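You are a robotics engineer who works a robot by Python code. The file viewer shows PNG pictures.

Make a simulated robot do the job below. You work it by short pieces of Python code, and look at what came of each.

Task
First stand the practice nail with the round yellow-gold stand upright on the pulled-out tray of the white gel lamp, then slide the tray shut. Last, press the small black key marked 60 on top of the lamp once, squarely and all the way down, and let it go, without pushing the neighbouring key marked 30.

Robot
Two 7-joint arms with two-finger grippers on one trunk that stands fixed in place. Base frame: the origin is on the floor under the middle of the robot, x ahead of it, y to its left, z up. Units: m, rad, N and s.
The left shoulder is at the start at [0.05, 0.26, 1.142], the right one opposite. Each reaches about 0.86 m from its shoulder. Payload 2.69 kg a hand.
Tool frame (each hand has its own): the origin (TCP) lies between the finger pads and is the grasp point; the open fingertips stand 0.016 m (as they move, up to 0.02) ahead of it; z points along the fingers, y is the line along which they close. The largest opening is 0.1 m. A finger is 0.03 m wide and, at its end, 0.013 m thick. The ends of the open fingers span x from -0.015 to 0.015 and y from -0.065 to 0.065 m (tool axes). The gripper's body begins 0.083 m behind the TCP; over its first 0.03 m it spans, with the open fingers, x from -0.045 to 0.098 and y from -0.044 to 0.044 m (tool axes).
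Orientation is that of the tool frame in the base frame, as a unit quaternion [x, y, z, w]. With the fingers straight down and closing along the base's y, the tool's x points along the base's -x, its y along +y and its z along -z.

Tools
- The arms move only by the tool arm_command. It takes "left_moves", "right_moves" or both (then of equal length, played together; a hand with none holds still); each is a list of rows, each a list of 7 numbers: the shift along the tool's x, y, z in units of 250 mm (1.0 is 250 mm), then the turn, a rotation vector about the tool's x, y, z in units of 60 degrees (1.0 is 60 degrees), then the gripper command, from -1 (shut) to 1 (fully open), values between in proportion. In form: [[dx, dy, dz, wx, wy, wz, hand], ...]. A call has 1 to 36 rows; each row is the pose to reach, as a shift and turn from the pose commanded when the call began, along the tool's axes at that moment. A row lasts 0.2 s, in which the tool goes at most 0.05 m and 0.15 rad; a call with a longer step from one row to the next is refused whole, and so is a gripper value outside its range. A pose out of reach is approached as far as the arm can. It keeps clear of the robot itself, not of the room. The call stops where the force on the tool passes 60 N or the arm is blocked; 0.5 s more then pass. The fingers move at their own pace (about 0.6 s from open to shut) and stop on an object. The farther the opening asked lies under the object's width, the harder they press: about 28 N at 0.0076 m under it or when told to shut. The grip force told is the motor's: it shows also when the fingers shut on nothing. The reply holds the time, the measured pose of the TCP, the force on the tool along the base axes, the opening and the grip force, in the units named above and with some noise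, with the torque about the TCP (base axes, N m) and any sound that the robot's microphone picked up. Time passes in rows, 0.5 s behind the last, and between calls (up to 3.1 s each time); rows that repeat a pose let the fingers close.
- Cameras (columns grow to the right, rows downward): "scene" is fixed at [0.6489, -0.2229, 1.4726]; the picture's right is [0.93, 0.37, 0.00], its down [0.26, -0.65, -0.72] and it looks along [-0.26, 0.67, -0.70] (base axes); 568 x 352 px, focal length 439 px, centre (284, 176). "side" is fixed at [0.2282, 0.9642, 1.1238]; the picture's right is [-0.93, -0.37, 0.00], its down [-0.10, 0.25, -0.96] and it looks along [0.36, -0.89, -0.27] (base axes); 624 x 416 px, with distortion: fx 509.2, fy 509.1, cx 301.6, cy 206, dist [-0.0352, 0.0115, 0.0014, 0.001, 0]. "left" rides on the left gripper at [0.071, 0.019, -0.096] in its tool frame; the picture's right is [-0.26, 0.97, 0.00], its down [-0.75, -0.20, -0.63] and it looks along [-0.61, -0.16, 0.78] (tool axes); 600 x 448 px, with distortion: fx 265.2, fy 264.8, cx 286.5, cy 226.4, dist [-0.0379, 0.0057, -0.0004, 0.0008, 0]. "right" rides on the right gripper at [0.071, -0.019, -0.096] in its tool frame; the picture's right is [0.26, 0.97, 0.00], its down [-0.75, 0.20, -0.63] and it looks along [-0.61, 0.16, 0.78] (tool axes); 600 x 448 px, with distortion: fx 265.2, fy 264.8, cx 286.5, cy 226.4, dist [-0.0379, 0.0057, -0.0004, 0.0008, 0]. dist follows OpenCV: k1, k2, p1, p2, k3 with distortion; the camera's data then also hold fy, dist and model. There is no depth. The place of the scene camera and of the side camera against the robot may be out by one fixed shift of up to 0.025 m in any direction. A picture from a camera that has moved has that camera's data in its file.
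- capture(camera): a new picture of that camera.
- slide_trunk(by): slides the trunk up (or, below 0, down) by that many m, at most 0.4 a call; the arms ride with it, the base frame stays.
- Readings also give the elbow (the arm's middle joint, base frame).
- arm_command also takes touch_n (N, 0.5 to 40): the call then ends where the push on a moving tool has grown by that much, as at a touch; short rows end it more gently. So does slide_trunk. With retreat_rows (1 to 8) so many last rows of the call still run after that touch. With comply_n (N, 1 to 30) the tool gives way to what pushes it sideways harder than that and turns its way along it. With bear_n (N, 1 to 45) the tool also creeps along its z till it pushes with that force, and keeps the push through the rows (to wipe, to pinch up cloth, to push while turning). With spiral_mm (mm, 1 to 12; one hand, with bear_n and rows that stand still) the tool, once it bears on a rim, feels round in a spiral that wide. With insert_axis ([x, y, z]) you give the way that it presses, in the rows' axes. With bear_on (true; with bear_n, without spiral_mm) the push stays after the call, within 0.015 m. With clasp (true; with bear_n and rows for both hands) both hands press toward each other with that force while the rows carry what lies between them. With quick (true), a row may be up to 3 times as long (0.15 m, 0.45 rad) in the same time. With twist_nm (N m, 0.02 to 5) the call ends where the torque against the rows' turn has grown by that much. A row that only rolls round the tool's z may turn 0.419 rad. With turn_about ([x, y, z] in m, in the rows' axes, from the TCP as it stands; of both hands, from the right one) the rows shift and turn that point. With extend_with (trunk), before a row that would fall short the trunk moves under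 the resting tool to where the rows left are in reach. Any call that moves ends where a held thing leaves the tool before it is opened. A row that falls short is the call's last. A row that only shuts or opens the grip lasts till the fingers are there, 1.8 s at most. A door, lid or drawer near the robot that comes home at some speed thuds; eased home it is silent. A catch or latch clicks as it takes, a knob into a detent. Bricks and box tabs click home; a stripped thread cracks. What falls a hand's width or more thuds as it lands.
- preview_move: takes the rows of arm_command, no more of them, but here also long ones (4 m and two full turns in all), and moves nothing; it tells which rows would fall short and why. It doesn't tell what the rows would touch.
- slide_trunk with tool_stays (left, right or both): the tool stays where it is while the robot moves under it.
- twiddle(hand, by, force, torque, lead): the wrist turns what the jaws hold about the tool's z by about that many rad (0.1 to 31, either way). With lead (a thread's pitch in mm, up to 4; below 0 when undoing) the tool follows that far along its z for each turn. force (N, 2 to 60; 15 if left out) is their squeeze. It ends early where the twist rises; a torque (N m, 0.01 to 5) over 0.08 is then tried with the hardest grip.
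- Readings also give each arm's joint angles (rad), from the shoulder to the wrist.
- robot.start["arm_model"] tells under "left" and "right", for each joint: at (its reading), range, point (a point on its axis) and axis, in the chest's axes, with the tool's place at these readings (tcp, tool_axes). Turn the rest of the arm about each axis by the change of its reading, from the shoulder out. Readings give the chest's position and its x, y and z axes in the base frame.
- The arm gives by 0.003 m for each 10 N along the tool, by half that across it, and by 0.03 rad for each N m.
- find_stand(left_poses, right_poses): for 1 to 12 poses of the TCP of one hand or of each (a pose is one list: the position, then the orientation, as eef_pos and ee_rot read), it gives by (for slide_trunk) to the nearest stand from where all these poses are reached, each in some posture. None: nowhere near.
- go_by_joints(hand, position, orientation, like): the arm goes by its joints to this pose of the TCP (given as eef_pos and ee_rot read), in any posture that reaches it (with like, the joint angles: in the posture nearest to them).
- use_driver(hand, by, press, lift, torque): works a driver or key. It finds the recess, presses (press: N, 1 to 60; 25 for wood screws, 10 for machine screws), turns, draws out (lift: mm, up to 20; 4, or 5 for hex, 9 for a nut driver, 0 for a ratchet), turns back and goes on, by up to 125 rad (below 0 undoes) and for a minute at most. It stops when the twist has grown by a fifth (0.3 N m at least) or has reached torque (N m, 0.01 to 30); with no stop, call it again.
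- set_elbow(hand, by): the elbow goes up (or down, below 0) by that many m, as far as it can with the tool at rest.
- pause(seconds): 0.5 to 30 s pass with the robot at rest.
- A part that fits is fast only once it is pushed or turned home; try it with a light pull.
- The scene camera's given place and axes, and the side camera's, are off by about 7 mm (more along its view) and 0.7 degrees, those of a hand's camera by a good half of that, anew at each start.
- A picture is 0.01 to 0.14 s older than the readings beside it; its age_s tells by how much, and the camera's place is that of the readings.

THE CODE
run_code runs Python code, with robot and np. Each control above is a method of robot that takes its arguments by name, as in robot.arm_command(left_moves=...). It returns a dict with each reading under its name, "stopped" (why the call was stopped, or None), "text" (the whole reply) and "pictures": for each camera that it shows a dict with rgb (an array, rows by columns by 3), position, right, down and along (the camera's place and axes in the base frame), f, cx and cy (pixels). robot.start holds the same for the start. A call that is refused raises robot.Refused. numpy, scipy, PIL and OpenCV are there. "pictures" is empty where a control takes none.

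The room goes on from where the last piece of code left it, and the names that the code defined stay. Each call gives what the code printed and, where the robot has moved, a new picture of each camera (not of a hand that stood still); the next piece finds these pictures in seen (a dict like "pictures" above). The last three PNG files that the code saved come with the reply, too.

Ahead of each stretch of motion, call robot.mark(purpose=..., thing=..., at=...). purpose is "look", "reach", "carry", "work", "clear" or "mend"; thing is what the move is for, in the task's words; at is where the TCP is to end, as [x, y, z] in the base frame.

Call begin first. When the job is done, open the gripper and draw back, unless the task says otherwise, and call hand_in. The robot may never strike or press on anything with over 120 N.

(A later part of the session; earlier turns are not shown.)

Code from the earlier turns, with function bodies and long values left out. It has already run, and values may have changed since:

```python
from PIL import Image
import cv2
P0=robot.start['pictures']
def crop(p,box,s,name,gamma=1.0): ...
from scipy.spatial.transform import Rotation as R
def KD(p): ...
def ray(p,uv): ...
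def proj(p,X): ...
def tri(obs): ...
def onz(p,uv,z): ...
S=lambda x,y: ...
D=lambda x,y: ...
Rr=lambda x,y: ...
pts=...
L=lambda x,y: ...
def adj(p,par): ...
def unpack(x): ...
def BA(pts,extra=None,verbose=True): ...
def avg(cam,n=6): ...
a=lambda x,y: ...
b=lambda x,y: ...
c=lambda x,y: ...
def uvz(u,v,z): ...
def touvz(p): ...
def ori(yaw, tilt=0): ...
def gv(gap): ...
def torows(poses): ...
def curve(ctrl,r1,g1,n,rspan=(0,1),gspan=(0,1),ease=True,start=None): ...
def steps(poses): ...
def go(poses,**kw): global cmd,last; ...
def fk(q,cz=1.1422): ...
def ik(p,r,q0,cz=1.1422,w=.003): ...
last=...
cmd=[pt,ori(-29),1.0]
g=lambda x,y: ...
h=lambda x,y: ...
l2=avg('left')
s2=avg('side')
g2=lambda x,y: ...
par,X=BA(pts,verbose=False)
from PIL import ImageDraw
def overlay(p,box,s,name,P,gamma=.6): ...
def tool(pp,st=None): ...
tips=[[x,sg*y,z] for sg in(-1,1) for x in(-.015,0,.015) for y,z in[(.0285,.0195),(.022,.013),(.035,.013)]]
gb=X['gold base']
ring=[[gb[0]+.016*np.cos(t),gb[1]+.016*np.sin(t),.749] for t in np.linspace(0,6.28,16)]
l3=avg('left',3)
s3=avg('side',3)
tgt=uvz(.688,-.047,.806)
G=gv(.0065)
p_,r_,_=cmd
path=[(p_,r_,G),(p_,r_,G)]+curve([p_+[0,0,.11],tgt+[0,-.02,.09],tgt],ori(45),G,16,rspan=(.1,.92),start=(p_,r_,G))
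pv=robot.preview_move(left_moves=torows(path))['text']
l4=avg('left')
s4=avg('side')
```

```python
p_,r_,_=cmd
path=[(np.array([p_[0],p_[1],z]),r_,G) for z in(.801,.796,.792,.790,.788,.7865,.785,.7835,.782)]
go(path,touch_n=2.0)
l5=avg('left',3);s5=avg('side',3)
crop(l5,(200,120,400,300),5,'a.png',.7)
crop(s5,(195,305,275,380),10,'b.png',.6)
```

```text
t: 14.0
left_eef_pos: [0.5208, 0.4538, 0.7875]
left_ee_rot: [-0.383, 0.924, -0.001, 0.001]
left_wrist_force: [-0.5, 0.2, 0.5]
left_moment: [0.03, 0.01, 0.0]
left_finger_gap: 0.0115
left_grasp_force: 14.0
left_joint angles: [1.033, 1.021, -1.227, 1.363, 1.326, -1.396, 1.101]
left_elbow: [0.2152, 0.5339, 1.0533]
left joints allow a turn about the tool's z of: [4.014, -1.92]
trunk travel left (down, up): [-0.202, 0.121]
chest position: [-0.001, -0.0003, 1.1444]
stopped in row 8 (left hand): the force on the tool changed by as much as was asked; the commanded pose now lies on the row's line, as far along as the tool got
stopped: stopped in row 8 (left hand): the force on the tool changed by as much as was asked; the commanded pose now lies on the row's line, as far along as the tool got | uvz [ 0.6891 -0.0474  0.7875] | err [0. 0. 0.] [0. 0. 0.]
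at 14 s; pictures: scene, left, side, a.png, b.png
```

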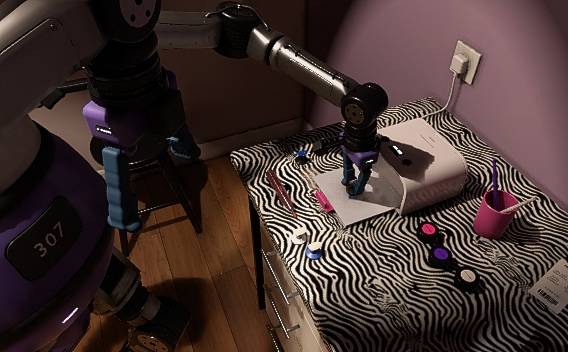

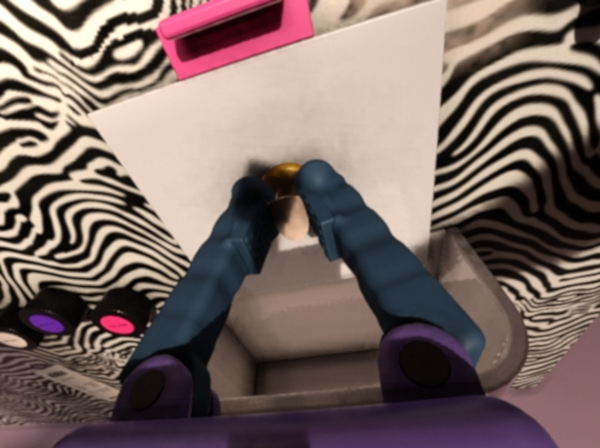

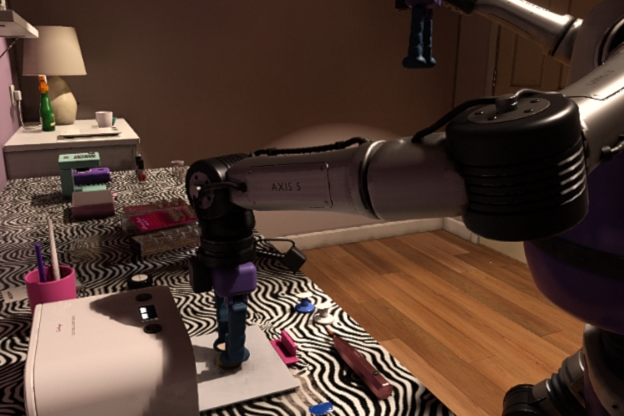

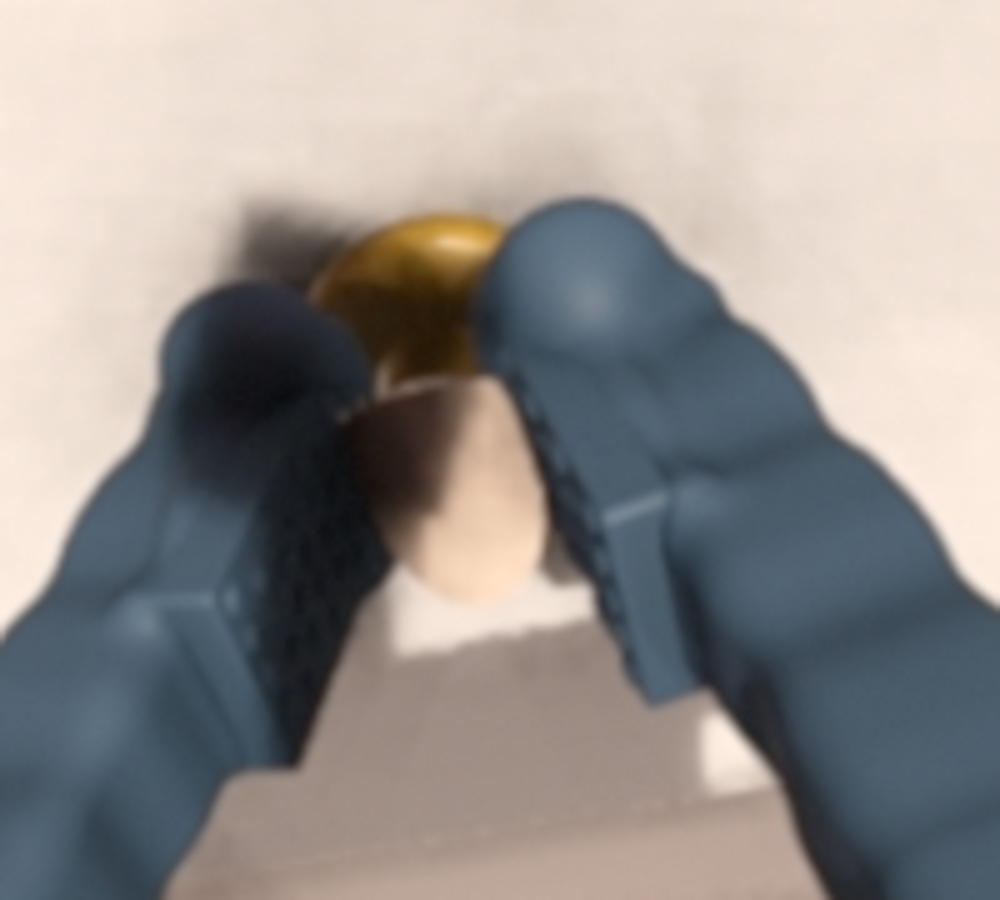

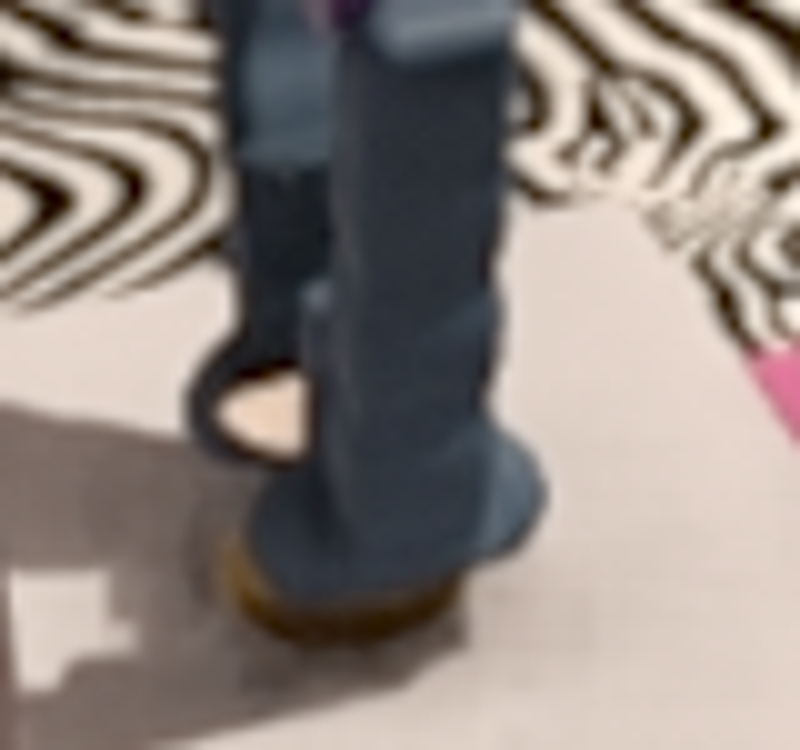

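```python
crop(l4,(220,370,380,410),8,'a.png',.6)
crop(l5,(70,0,460,130),3,'b.png',.8)
crop(s4,(120,280,190,345),12,'c.png',.6)
q4=adj(l4,par);q5=adj(l5,par)
print('corners',[touvz(tri([(q4,a_),(q5,b_),(Lx,c_)])[0]) for a_,b_,Lx,c_ in[((106,103),(88,113),adj(P0['left'],par),L(349,636)[1])]])
for uv in[(88,113),(178,80),(313,36),(157,26),(445,0),(432,232),(190,262)]:print(uv,touvz(onz(q5,uv,.758)))
for uv in[(230,376),(370,361),(300,368)]:print('top edge',touvz(onz(q4,uv,.847)))
for uv in[(230,400),(400,394)]:print('top edge5',touvz(onz(q5,uv,.843)))
print(touvz(onz(adj(s4,par),(168,285),.845)),touvz(onz(adj(s4,par),(190,340),.847)))
```

```text
corners [array([ 0.6239, -0.1244,  0.7626])]
(88, 113) [ 0.6242 -0.1281  0.758 ]
(178, 80) [ 0.6234 -0.0801  0.758 ]
(313, 36) [ 0.6233 -0.0209  0.758 ]
(157, 26) [ 0.604  -0.0786  0.758 ]
(445, 0) [0.6244 0.0285 0.758 ]
(432, 232) [0.7415 0.0316 0.758 ]
(190, 262) [ 0.7279 -0.1295  0.758 ]
top edge [ 0.7466 -0.0929  0.847 ]
top edge [ 0.7464 -0.0228  0.847 ]
top edge [ 0.7456 -0.056   0.847 ]
top edge5 [ 0.739  -0.0885  0.843 ]
top edge5 [ 0.75   -0.0141  0.843 ]
[ 0.7479 -0.1177  0.845 ] [0.7488 0.0341 0.847 ]
at 14 s; pictures: a.png, b.png, c.png
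```

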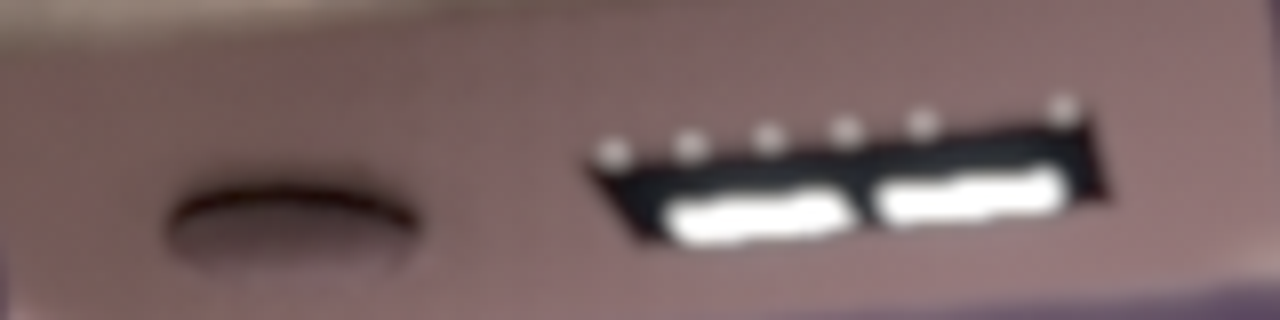

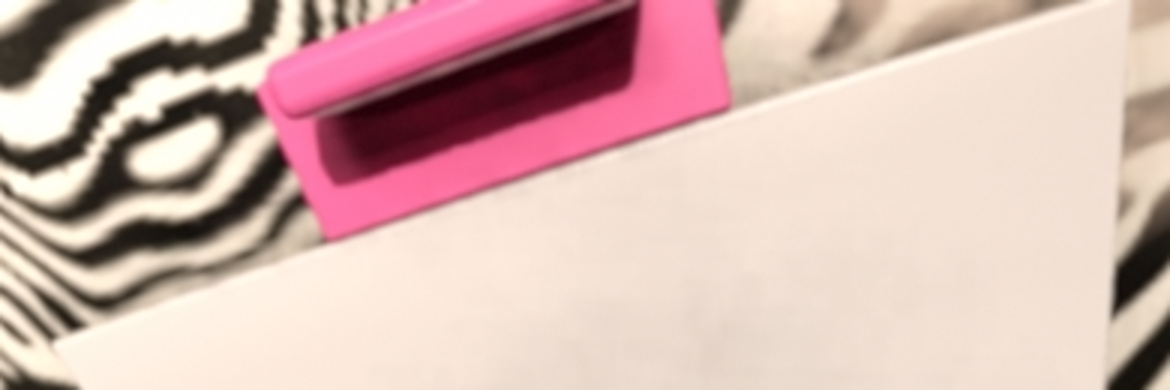

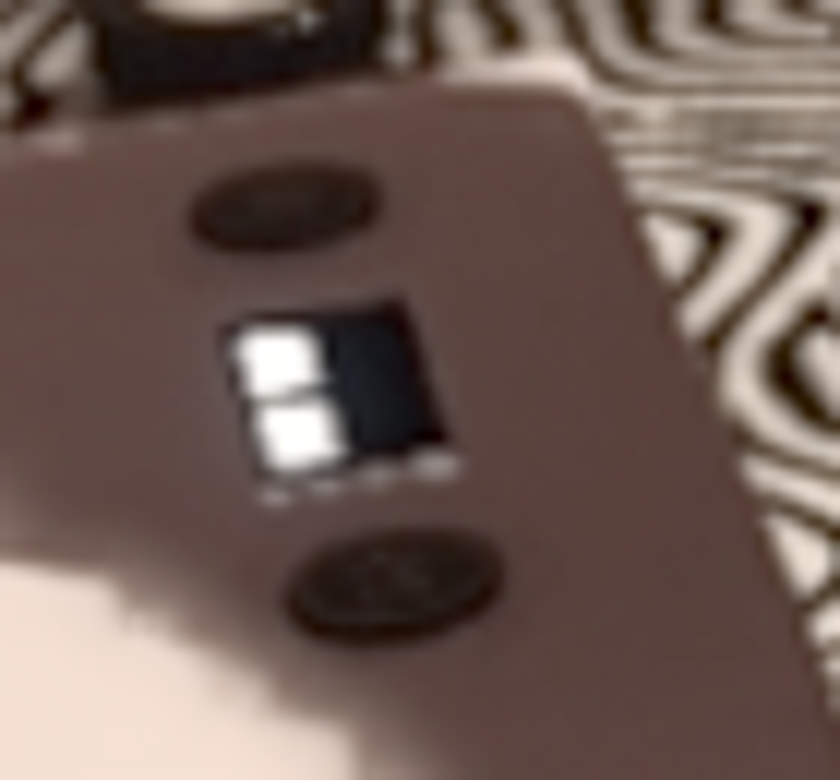

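```python
p_,r_,_=cmd
robot.mark(purpose="clear",thing="practice nail with the round yellow-gold stand",at=[float(x) for x in uvz(.684,-.047,.822)])
Go=gv(.038)
path=[(p_,r_,gv(.022)),(p_,r_,Go),(p_,r_,Go),(p_+[0,0,.006],r_,Go),(uvz(.688,-.0474,.807),r_,Go),(uvz(.684,-.0474,.822),r_,Go)]
go(path)
tgt=uvz(.575,-.049,.778)
robot.mark(purpose="reach",thing="tray of the white gel lamp",at=[float(x) for x in tgt])
path=curve([uvz(.66,-.048,.85),uvz(.568,-.049,.86),tgt],ori(45,15),-1,10,rspan=(0,.8),gspan=(.15,.65))
print(steps(path),[np.round(touvz(p),3).tolist() for p,_,_ in path]);pv=robot.preview_move(left_moves=torows(path))['text'];print(pv)
assert 'every row' in pv
go(path)
l6=avg('left',3);s6=avg('side',3)
crop(s6,(195,285,345,400),7,'b.png',.6)
crop(l6,(180,100,400,330),4,'a.png',.7)
```

```text
t: 16.1
left_eef_pos: [0.5163, 0.4499, 0.8219]
left_ee_rot: [-0.383, 0.924, -0.001, 0.002]
left_wrist_force: [0.2, -0.4, -0.4]
left_moment: [0.0, 0.02, 0.0]
left_finger_gap: 0.0384
left_grasp_force: 0.0
left_joint angles: [1.072, 1.056, -1.199, 1.433, 1.34, -1.468, 1.131]
left_elbow: [0.2093, 0.5386, 1.0663]
left joints allow a turn about the tool's z of: [4.014, -1.92]
trunk travel left (down, up): [-0.202, 0.121]
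chest position: [-0.001, -0.0003, 1.1444]
stopped: None | uvz [ 0.6832 -0.047   0.8219] | err [-0.0009 -0.0002 -0.0001] [ 0.0008 -0.0018  0.    ]
(np.float64(0.02088475942673116), 0.043542031039847176) [[0.678, -0.048, 0.827], [0.667, -0.048, 0.834], [0.651, -0.048, 0.84], [0.632, -0.048, 0.842], [0.611, -0.049, 0.84], [0.592, -0.049, 0.83], [0.58, -0.049, 0.815], [0.576, -0.049, 0.799], [0.575, -0.049, 0.786], [0.575, -0.049, 0.778]]
every row is in reach
t: 18.6
left_eef_pos: [0.4401, 0.3715, 0.7768]
left_ee_rot: [-0.38, 0.916, 0.052, 0.117]
left_wrist_force: [0.5, -0.1, -0.1]
left_moment: [0.01, 0.0, 0.01]
left_finger_gap: 0.0
left_grasp_force: 26.1
left_joint angles: [0.925, 1.126, -1.325, 1.946, 0.927, -1.379, 1.669]
left_elbow: [0.1797, 0.55, 1.052]
left joints allow a turn about the tool's z of: [4.712, -1.396]
trunk travel left (down, up): [-0.202, 0.121]
chest position: [-0.0011, -0.0, 1.1446]
stopped: None | uvz [ 0.5739 -0.0485  0.7768] | err [-0.0011 -0.0004 -0.0012] [0.0009 0.0081 0.0019]
at 19 s; pictures: scene, left, side, b.png, a.png
```

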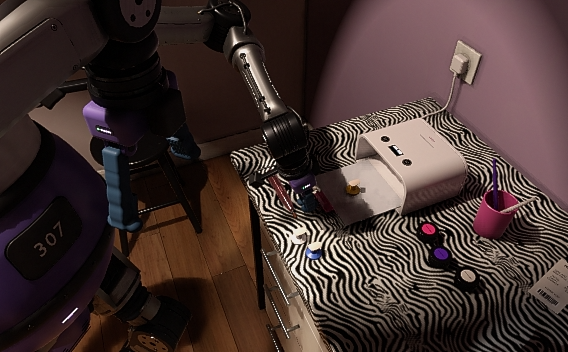

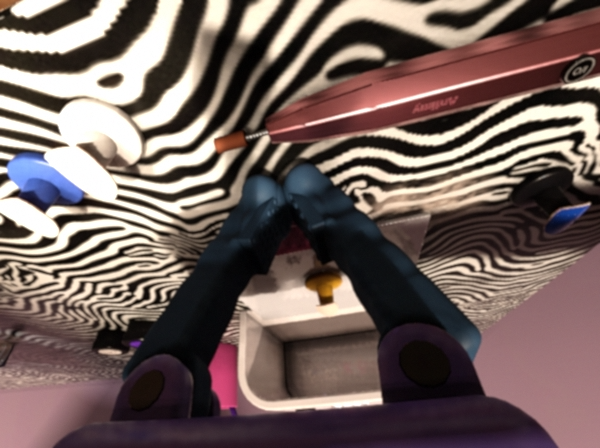

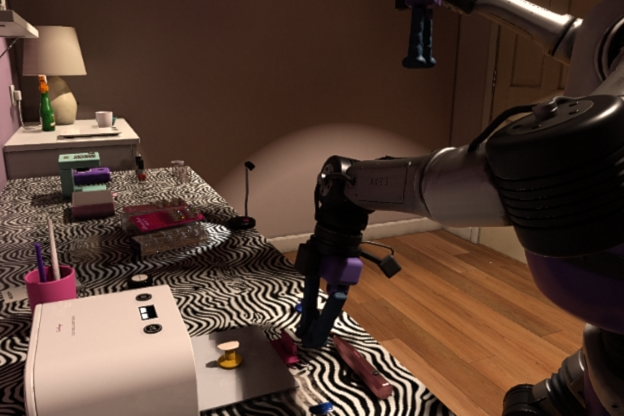

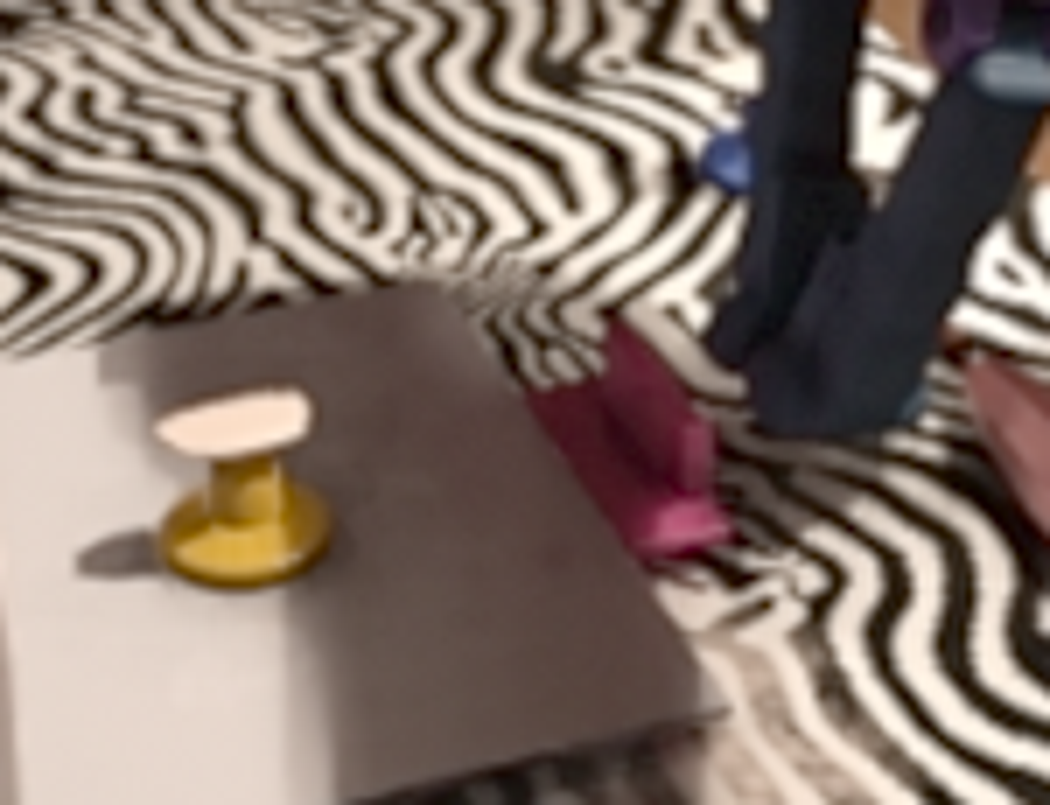

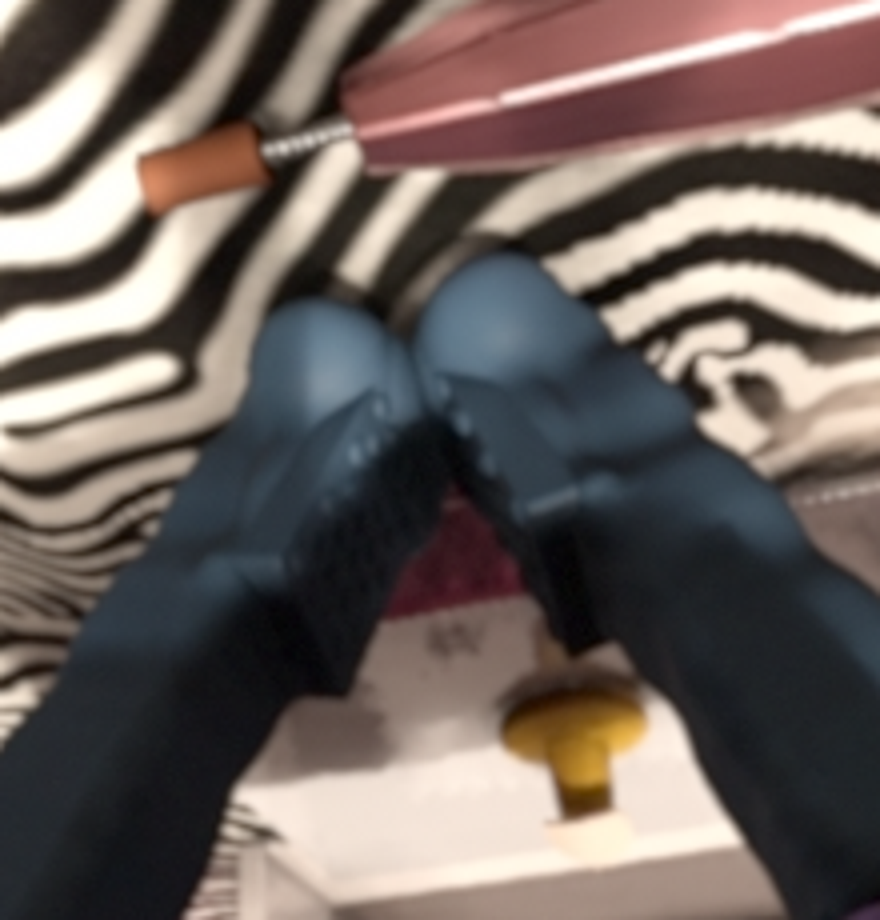

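```python
robot.mark(purpose="work",thing="tray of the white gel lamp",at=[float(x) for x in uvz(.72,-.049,.778)])
r_=cmd[1]
path=[(uvz(u,-.049,.778),r_,-1) for u in np.arange(.58,.7401,.005)]
print(len(path));pv=robot.preview_move(left_moves=torows(path))['text'];print(pv)
assert 'every row' in pv
go(path,touch_n=7.0)
l7=avg('left',3);s7=avg('side',3);c7=avg('scene',3)
crop(s7,(130,270,300,410),6,'b.png',.6)
crop(c7,(310,120,450,230),7,'c.png',.6)
crop(l7,(60,100,560,430),2,'a.png',.6)
```

```text
33
every row is in reach
t: 25.7
left_eef_pos: [0.5494, 0.4794, 0.7787]
left_ee_rot: [-0.38, 0.916, 0.052, 0.118]
left_wrist_force: [0.3, -0.1, 0.9]
left_moment: [-0.01, 0.02, 0.0]
left_finger_gap: 0.0
left_grasp_force: 26.7
left_joint angles: [1.004, 1.018, -1.243, 1.393, 1.065, -1.264, 1.203]
left_elbow: [0.2121, 0.5329, 1.0464]
left joints allow a turn about the tool's z of: [4.189, -1.92]
trunk travel left (down, up): [-0.202, 0.12]
chest position: [-0.0011, -0.0, 1.1446]
heard: thud
stopped in row 33 (left hand): the force on the tool changed by as much as was asked; the commanded pose now lies on the row's line, as far along as the tool got
stopped: stopped in row 33 (left hand): the force on the tool changed by as much as was asked; the commanded pose now lies on the row's line, as far along as the tool got | uvz [ 0.7275 -0.0495  0.7787] | err [0. 0. 0.] [0. 0. 0.]
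at 26 s; pictures: scene, left, side, b.png, c.png, a.png
```

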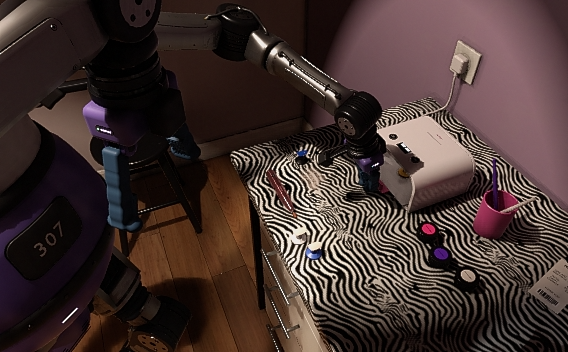

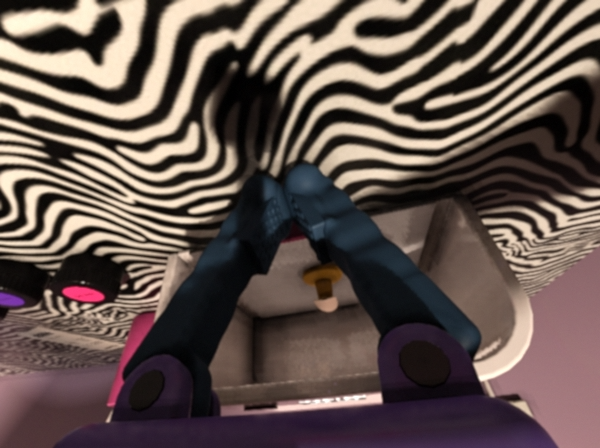

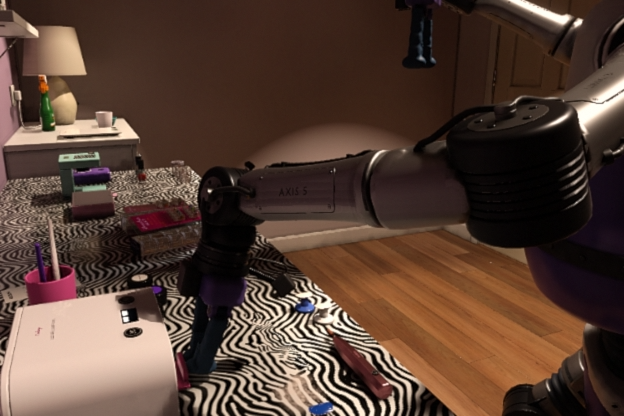

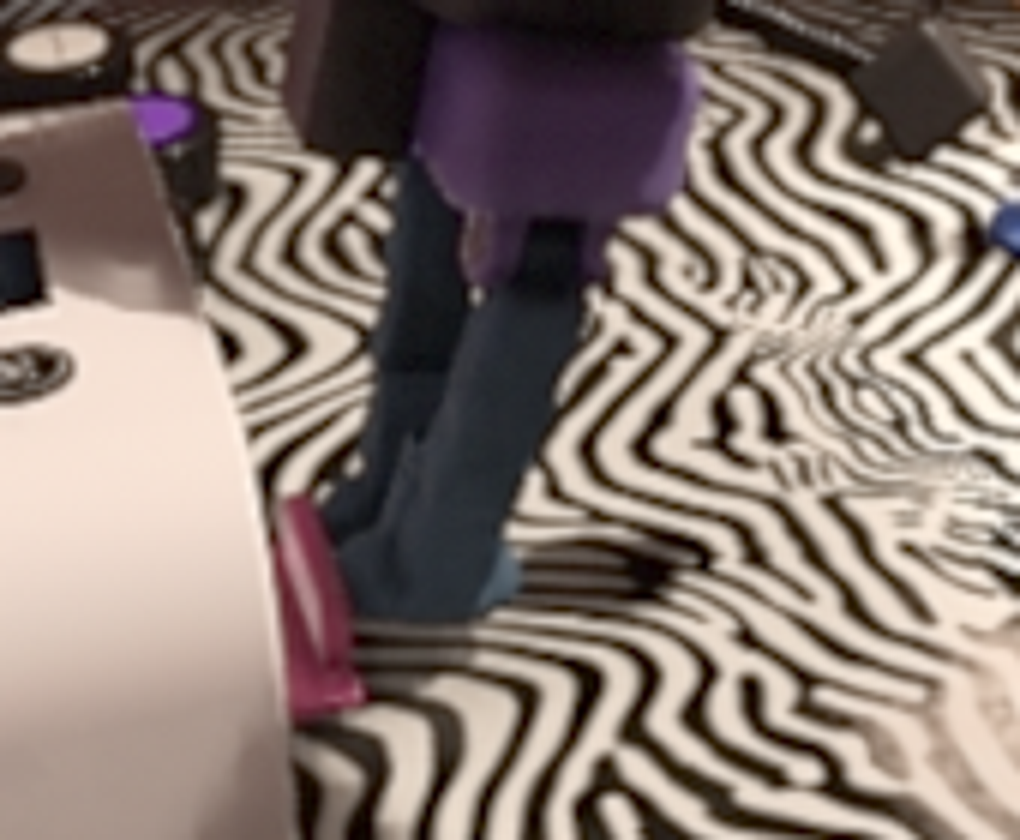

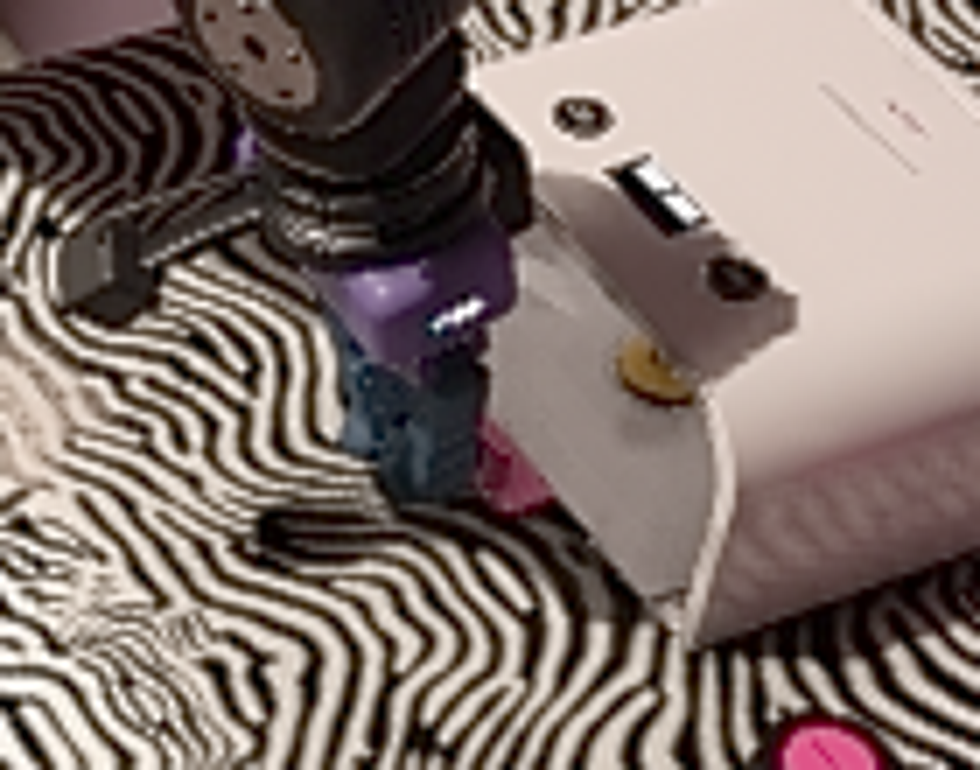

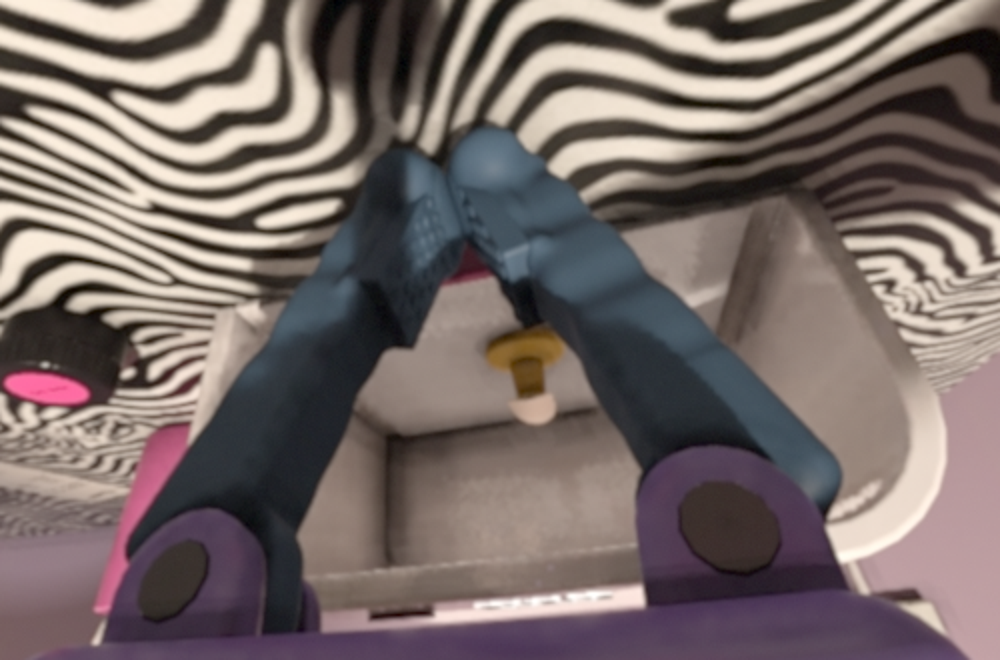

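```python
s7=avg('side',12);c7=avg('scene',12)
crop(s7,(105,285,165,345),16,'b.png',1.)
crop(c7,(380,125,430,175),16,'c.png',1.)
def blob(p,uv,rad,thr=.55):
    gimg=p['rgb'].mean(2);x,y=int(uv[0]),int(uv[1])
    w=gimg[y-rad:y+rad+1,x-rad:x+rad+1];w=cv2.resize(w,None,fx=8,fy=8,interpolation=cv2.INTER_CUBIC)
    bg=np.median(np.r_[w[0],w[-1],w[:,0],w[:,-1]]);m=(w<bg*thr).astype(np.uint8)
    cs,_=cv2.findContours(m,cv2.RETR_EXTERNAL,cv2.CHAIN_APPROX_NONE)
    cs=[c for c in cs if len(c)>20];cc=min(cs,key=lambda c:np.linalg.norm(c[:,0].mean(0)-w.shape[0]/2))
    e=cv2.fitEllipse(cv2.convexHull(cc));return np.array([(e[0][0]+.5)/8-.5+x-rad,(e[0][1]+.5)/8-.5+y-rad]),np.array(e[1])/8
for nm,a_,b_ in[('near',(415,160),(125,299)),('far',(393,136),(132,332))]:
    ea=blob(c7,a_,7,.6);eb=blob(s7,b_,12,.6)
    P,e=tri([(adj(c7,par),ea[0]),(adj(s7,par),eb[0])]);print(nm,ea,eb,touvz(P),e)
q7=adj(l7,par)
print('tray front',[touvz(onz(adj(c7,par),(310+x/7-.5,120+y/7-.5),.758)) for x,y in[(650,600),(560,500)]],'lamp foot',touvz(onz(adj(c7,par),(310+690/7-.5,120+650/7-.5),.75)))
```

```text
near (array([414.3681, 159.4492]), array([6.7374, 9.6479])) (array([126.6237, 299.6378]), array([ 8.0193, 16.0788])) [ 0.8019 -0.0885  0.8473] [[0.1, -0.0], [0.1, 0.0]]
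far (array([392.7229, 136.2863]), array([5.9508, 8.8062])) (array([132.5235, 332.0875]), array([ 9.9373, 19.403 ])) [ 0.8026 -0.0047  0.8473] [[0.1, -0.0], [0.2, 0.0]]
tray front [array([ 0.7653, -0.1266,  0.758 ]), array([ 0.7633, -0.0789,  0.758 ])] lamp foot [ 0.7703 -0.1435  0.75  ]
at 26 s; pictures: b.png, c.png
```

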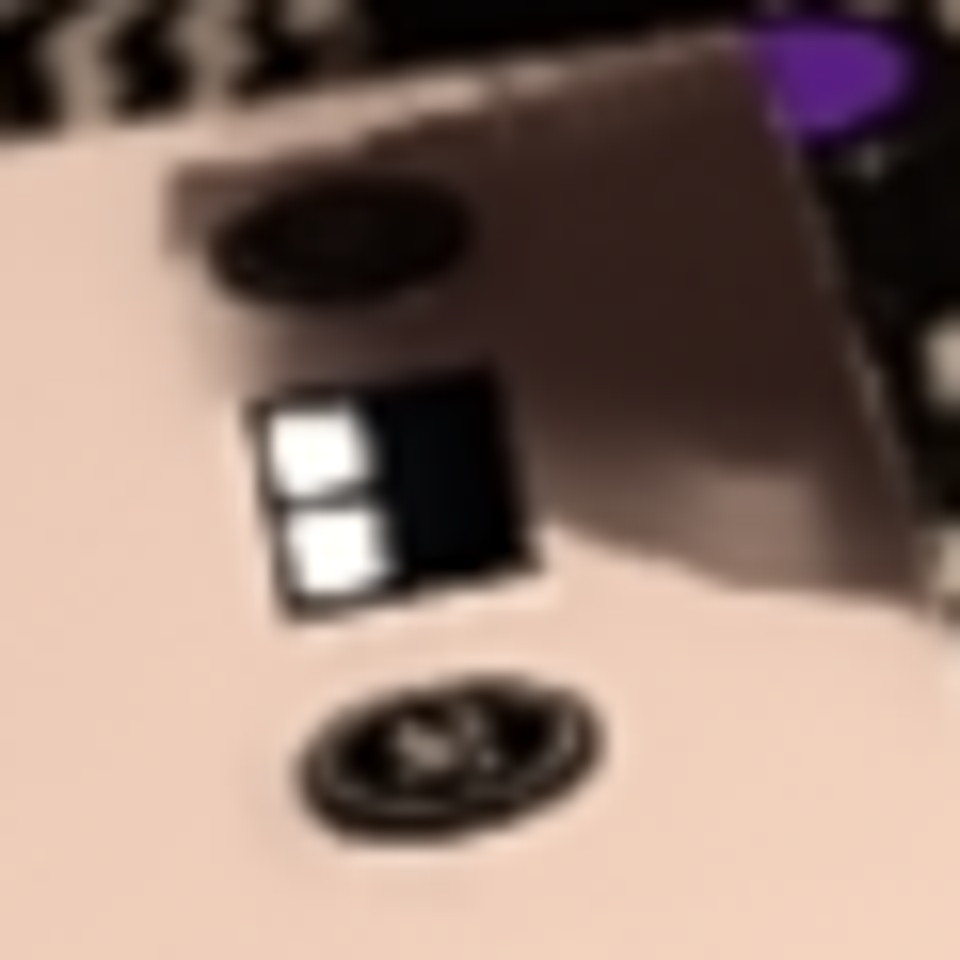

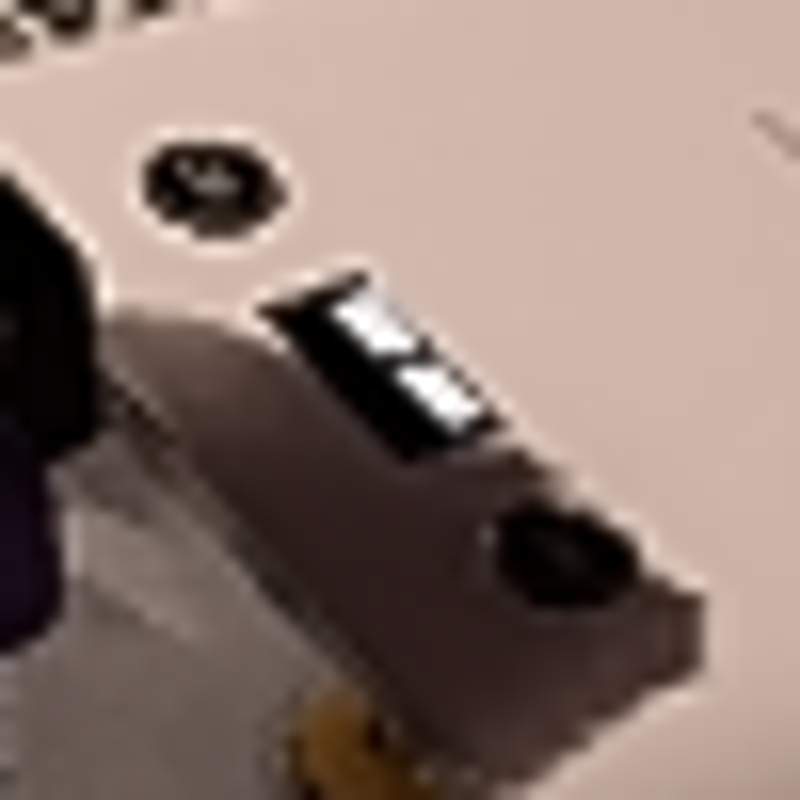

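```python
Kn=uvz(.802,-.0885,.8475);Kf=uvz(.8026,-.0047,.8475)
pl=P0['left'];r0=R.from_quat(robot.start['left_ee_rot']);p0=np.array(robot.start['left_eef_pos'])
def camat(p,r):
    q=dict(pl);dr=r*r0.inv()
    q['position']=p+dr.apply(pl['position']-p0)
    for k in('right','down','along'):q[k]=dr.apply(pl[k])
    return adj(q,par)
im=Image.fromarray(l6['rgb'].astype(np.uint8)).resize((1200,896));d=ImageDraw.Draw(im)
cands=[(.74,-.06,.89),(.75,-.07,.885),(.75,-.075,.9),(.802,-.0885,.92),(.79,-.05,.89),(.76,-.08,.885)]
for i,cn in enumerate(cands):
    q=camat(uvz(*cn),ori(45))
    for K in(Kn,Kf):
        ring=proj(q,[K+.01*np.array([np.cos(t),np.sin(t),0]) for t in np.linspace(0,6.28,20)])*2
        d.line([tuple(x) for x in ring],fill=(0,255,0),width=2);d.text(tuple(ring.mean(0)),str(i),fill=(255,255,0))
im.save('a.png')
```

```text
at 26 s; pictures: a.png
```

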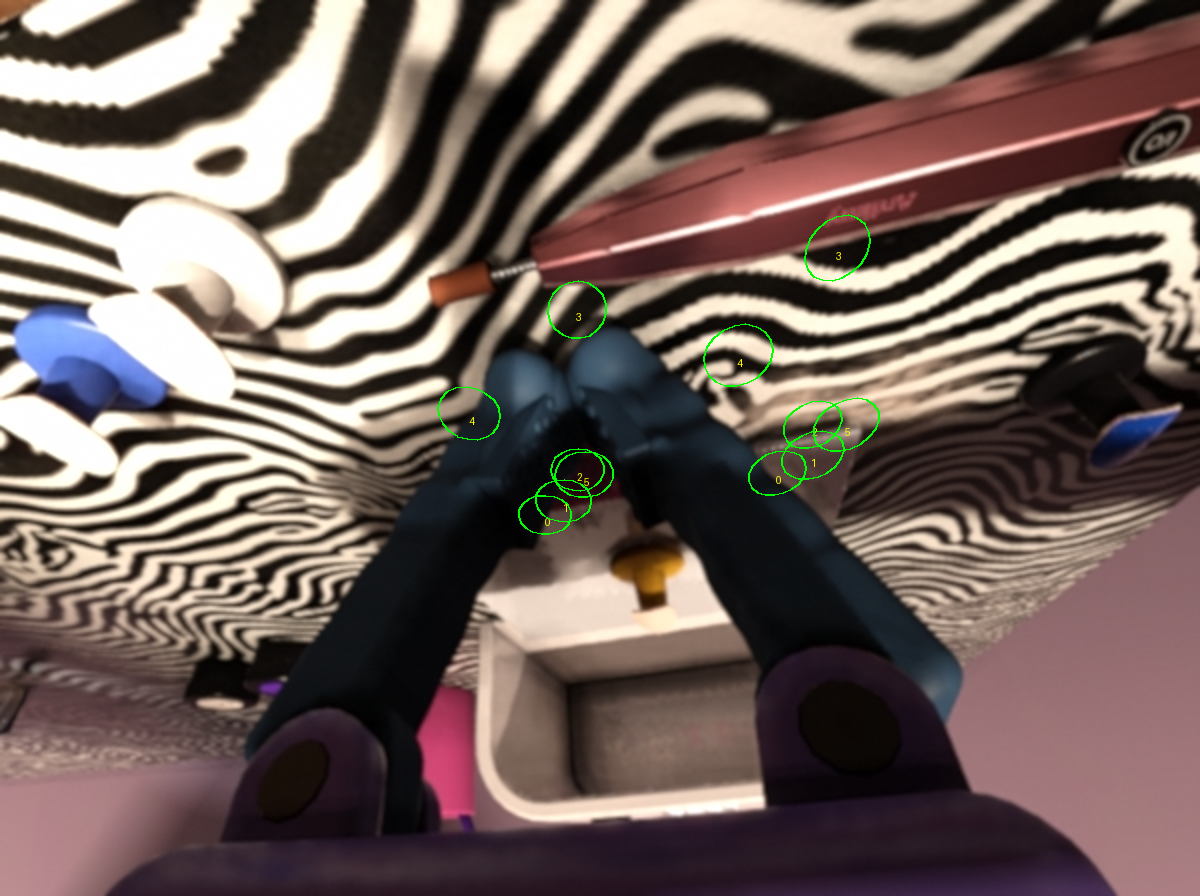

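```python
tgt=uvz(.802,-.0885,.918)
robot.mark(purpose="reach",thing="small black key marked 60",at=[float(x) for x in tgt])
path=curve([uvz(.698,-.05,.80),uvz(.70,-.065,.945),tgt],ori(45),-1,11,rspan=(.2,.95))
print(steps(path),[np.round(touvz(p),3).tolist() for p,_,_ in path]);pv=robot.preview_move(left_moves=torows(path))['text'];print(pv)
assert 'every row' in pv
go(path)
l8=avg('left',8);s8=avg('side',4);c8=avg('scene',4)
crop(l8,(255,90,455,190),6,'a.png',.6)
```

```text
(np.float64(0.025758330282765033), 0.042227435157237925) [[0.721, -0.05, 0.785], [0.715, -0.051, 0.799], [0.712, -0.053, 0.819], [0.711, -0.056, 0.842], [0.715, -0.06, 0.866], [0.725, -0.065, 0.89], [0.74, -0.072, 0.908], [0.76, -0.078, 0.919], [0.779, -0.083, 0.921], [0.793, -0.086, 0.92], [0.802, -0.089, 0.918]]
every row is in reach
t: 28.3
left_eef_pos: [0.6285, 0.5029, 0.9177]
left_ee_rot: [-0.381, 0.924, -0.001, 0.001]
left_wrist_force: [0.1, -0.3, -0.2]
left_moment: [0.02, 0.04, -0.05]
left_finger_gap: 0.0
left_grasp_force: 26.6
left_joint angles: [1.381, 0.703, -1.124, 0.67, 1.229, -1.649, 0.702]
left_elbow: [0.3095, 0.4608, 1.106]
left joints allow a turn about the tool's z of: [3.665, -2.269]
trunk travel left (down, up): [-0.202, 0.12]
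chest position: [-0.0012, -0.0001, 1.1446]
stopped: None | uvz [ 0.8    -0.0888  0.9177] | err [-0.0012 -0.0016 -0.0003] [-0.0011 -0.0026 -0.0032]
at 28 s; pictures: scene, left, side, a.png
```

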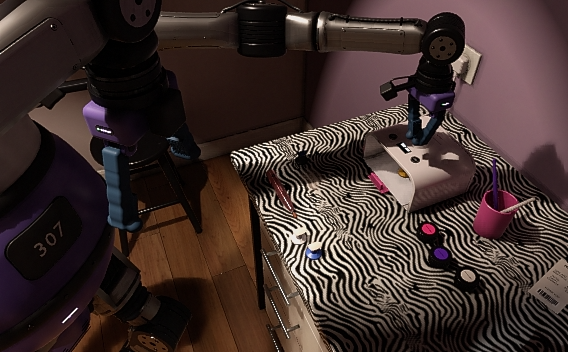

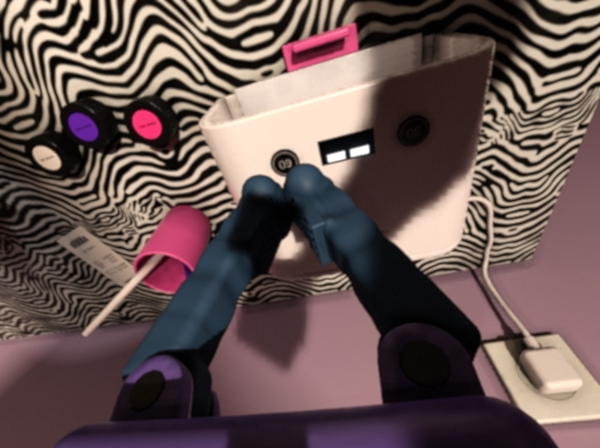

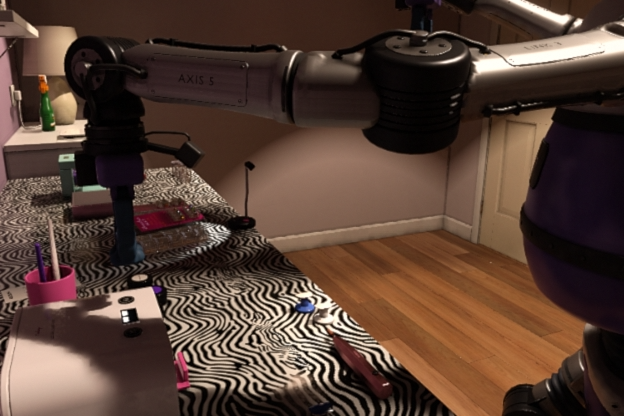

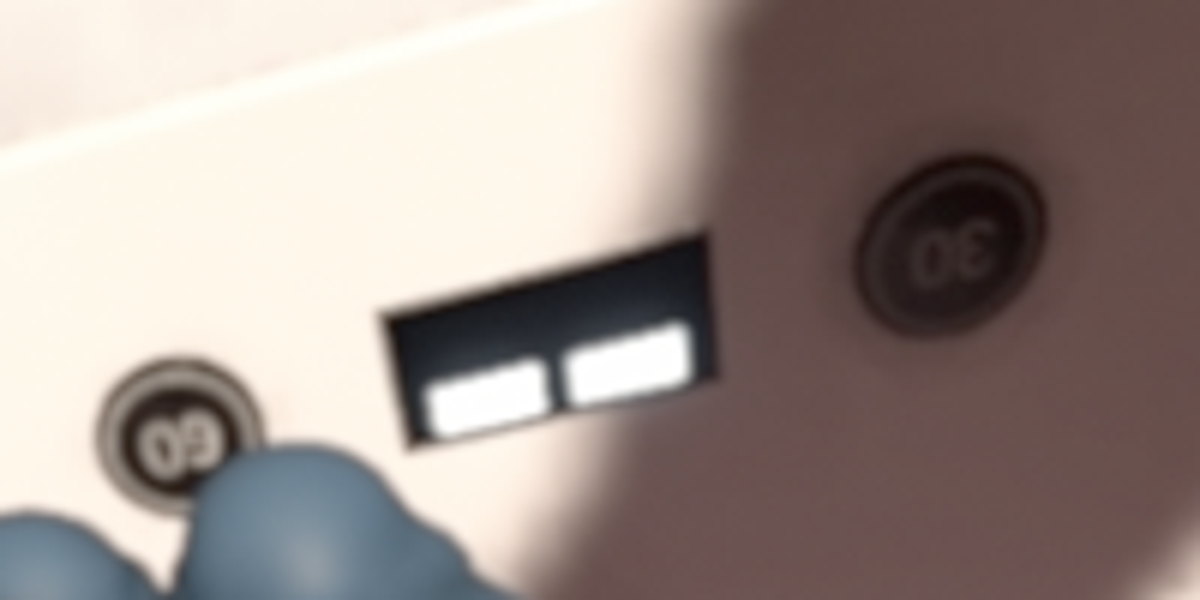

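```python
k8=lambda x,y:(l8,(255+x/6-.5,90+y/6-.5))
pts['k60']=[k8(181,437),(c7,(414.37,159.45)),(s7,(126.62,299.64))]
pts['k30']=[k8(951,246),(c7,(392.72,136.29)),(s7,(132.52,332.09))]
pts['pinkpot']+=[(l8,(146.5,123))];pts['purplepot']+=[(l8,(84,126.5))];pts['whitepot']+=[(l8,(46.5,158))]
par,X=BA(pts,verbose=False);print(par)
for k in('k60','k30','pinkpot','purplepot','whitepot'):print(k,touvz(X[k]),[np.round(proj(adj(p,par),X[k])[0]-uv,1).tolist() for p,uv in pts[k]])
print('hand cam only',touvz(onz(adj(l8,par),pts['k60'][0][1],X['k60'][2])))
def caps(rad=.0075,zc=.0115,xc=.0095,yc=.0075):
    o=[]
    for sy in(-1,1):
        for sx in(-1,1):
            o.append([sx*xc,sy*yc,zc])
        o.append([0,sy*yc,zc+rad])
    return o
K=X['k60'];kr=[K+.01*np.array([np.cos(t),np.sin(t),0]) for t in np.linspace(0,6.28,16)]
overlay(s8,(95,225,165,315),10,'b.png',list(tool(caps()))+kr)
overlay(c8,(390,105,450,175),12,'c.png',list(tool(caps()))+kr)
overlay(l8,(225,135,355,245),8,'a.png',list(tool(caps()))+kr)
```

```text
{'scene': array([-0.0029,  0.0008,  0.0018, -0.0014, -0.0094,  0.0011]), 'side': array([-0.0017, -0.0012,  0.0017, -0.0009, -0.0038, -0.0018]), 'left': array([ 0.002 , -0.0003, -0.0008, -0.0045, -0.0085, -0.0021]), 'right': array([-0.    ,  0.0023,  0.0078, -0.0069, -0.0033,  0.0066]), 'shift': array([-0.0058, -0.0133,  0.0002])}
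k60 [ 0.806  -0.0908  0.8466] [[0.0, -0.4], [0.4, -0.2], [-0.5, -0.2]]
k30 [ 0.8063 -0.0063  0.8464] [[-0.0, 0.1], [0.0, -0.1], [0.2, 0.1]]
pinkpot [ 0.7702 -0.2133  0.7709] [[-0.2, 0.0], [-0.5, 0.2], [0.2, 0.1]]
purplepot [ 0.7564 -0.2726  0.7713] [[0.3, 0.2], [-0.2, 0.1], [0.5, 0.4], [-0.2, -0.3], [-0.1, 0.2]]
whitepot [ 0.7715 -0.3326  0.772 ] [[-0.5, 0.1], [-0.4, 0.8], [0.3, 0.4], [-0.3, 0.1], [-0.1, 0.1], [0.2, -0.1]]
hand cam only [ 0.8064 -0.0909  0.8466]
at 28 s; pictures: b.png, c.png, a.png
```

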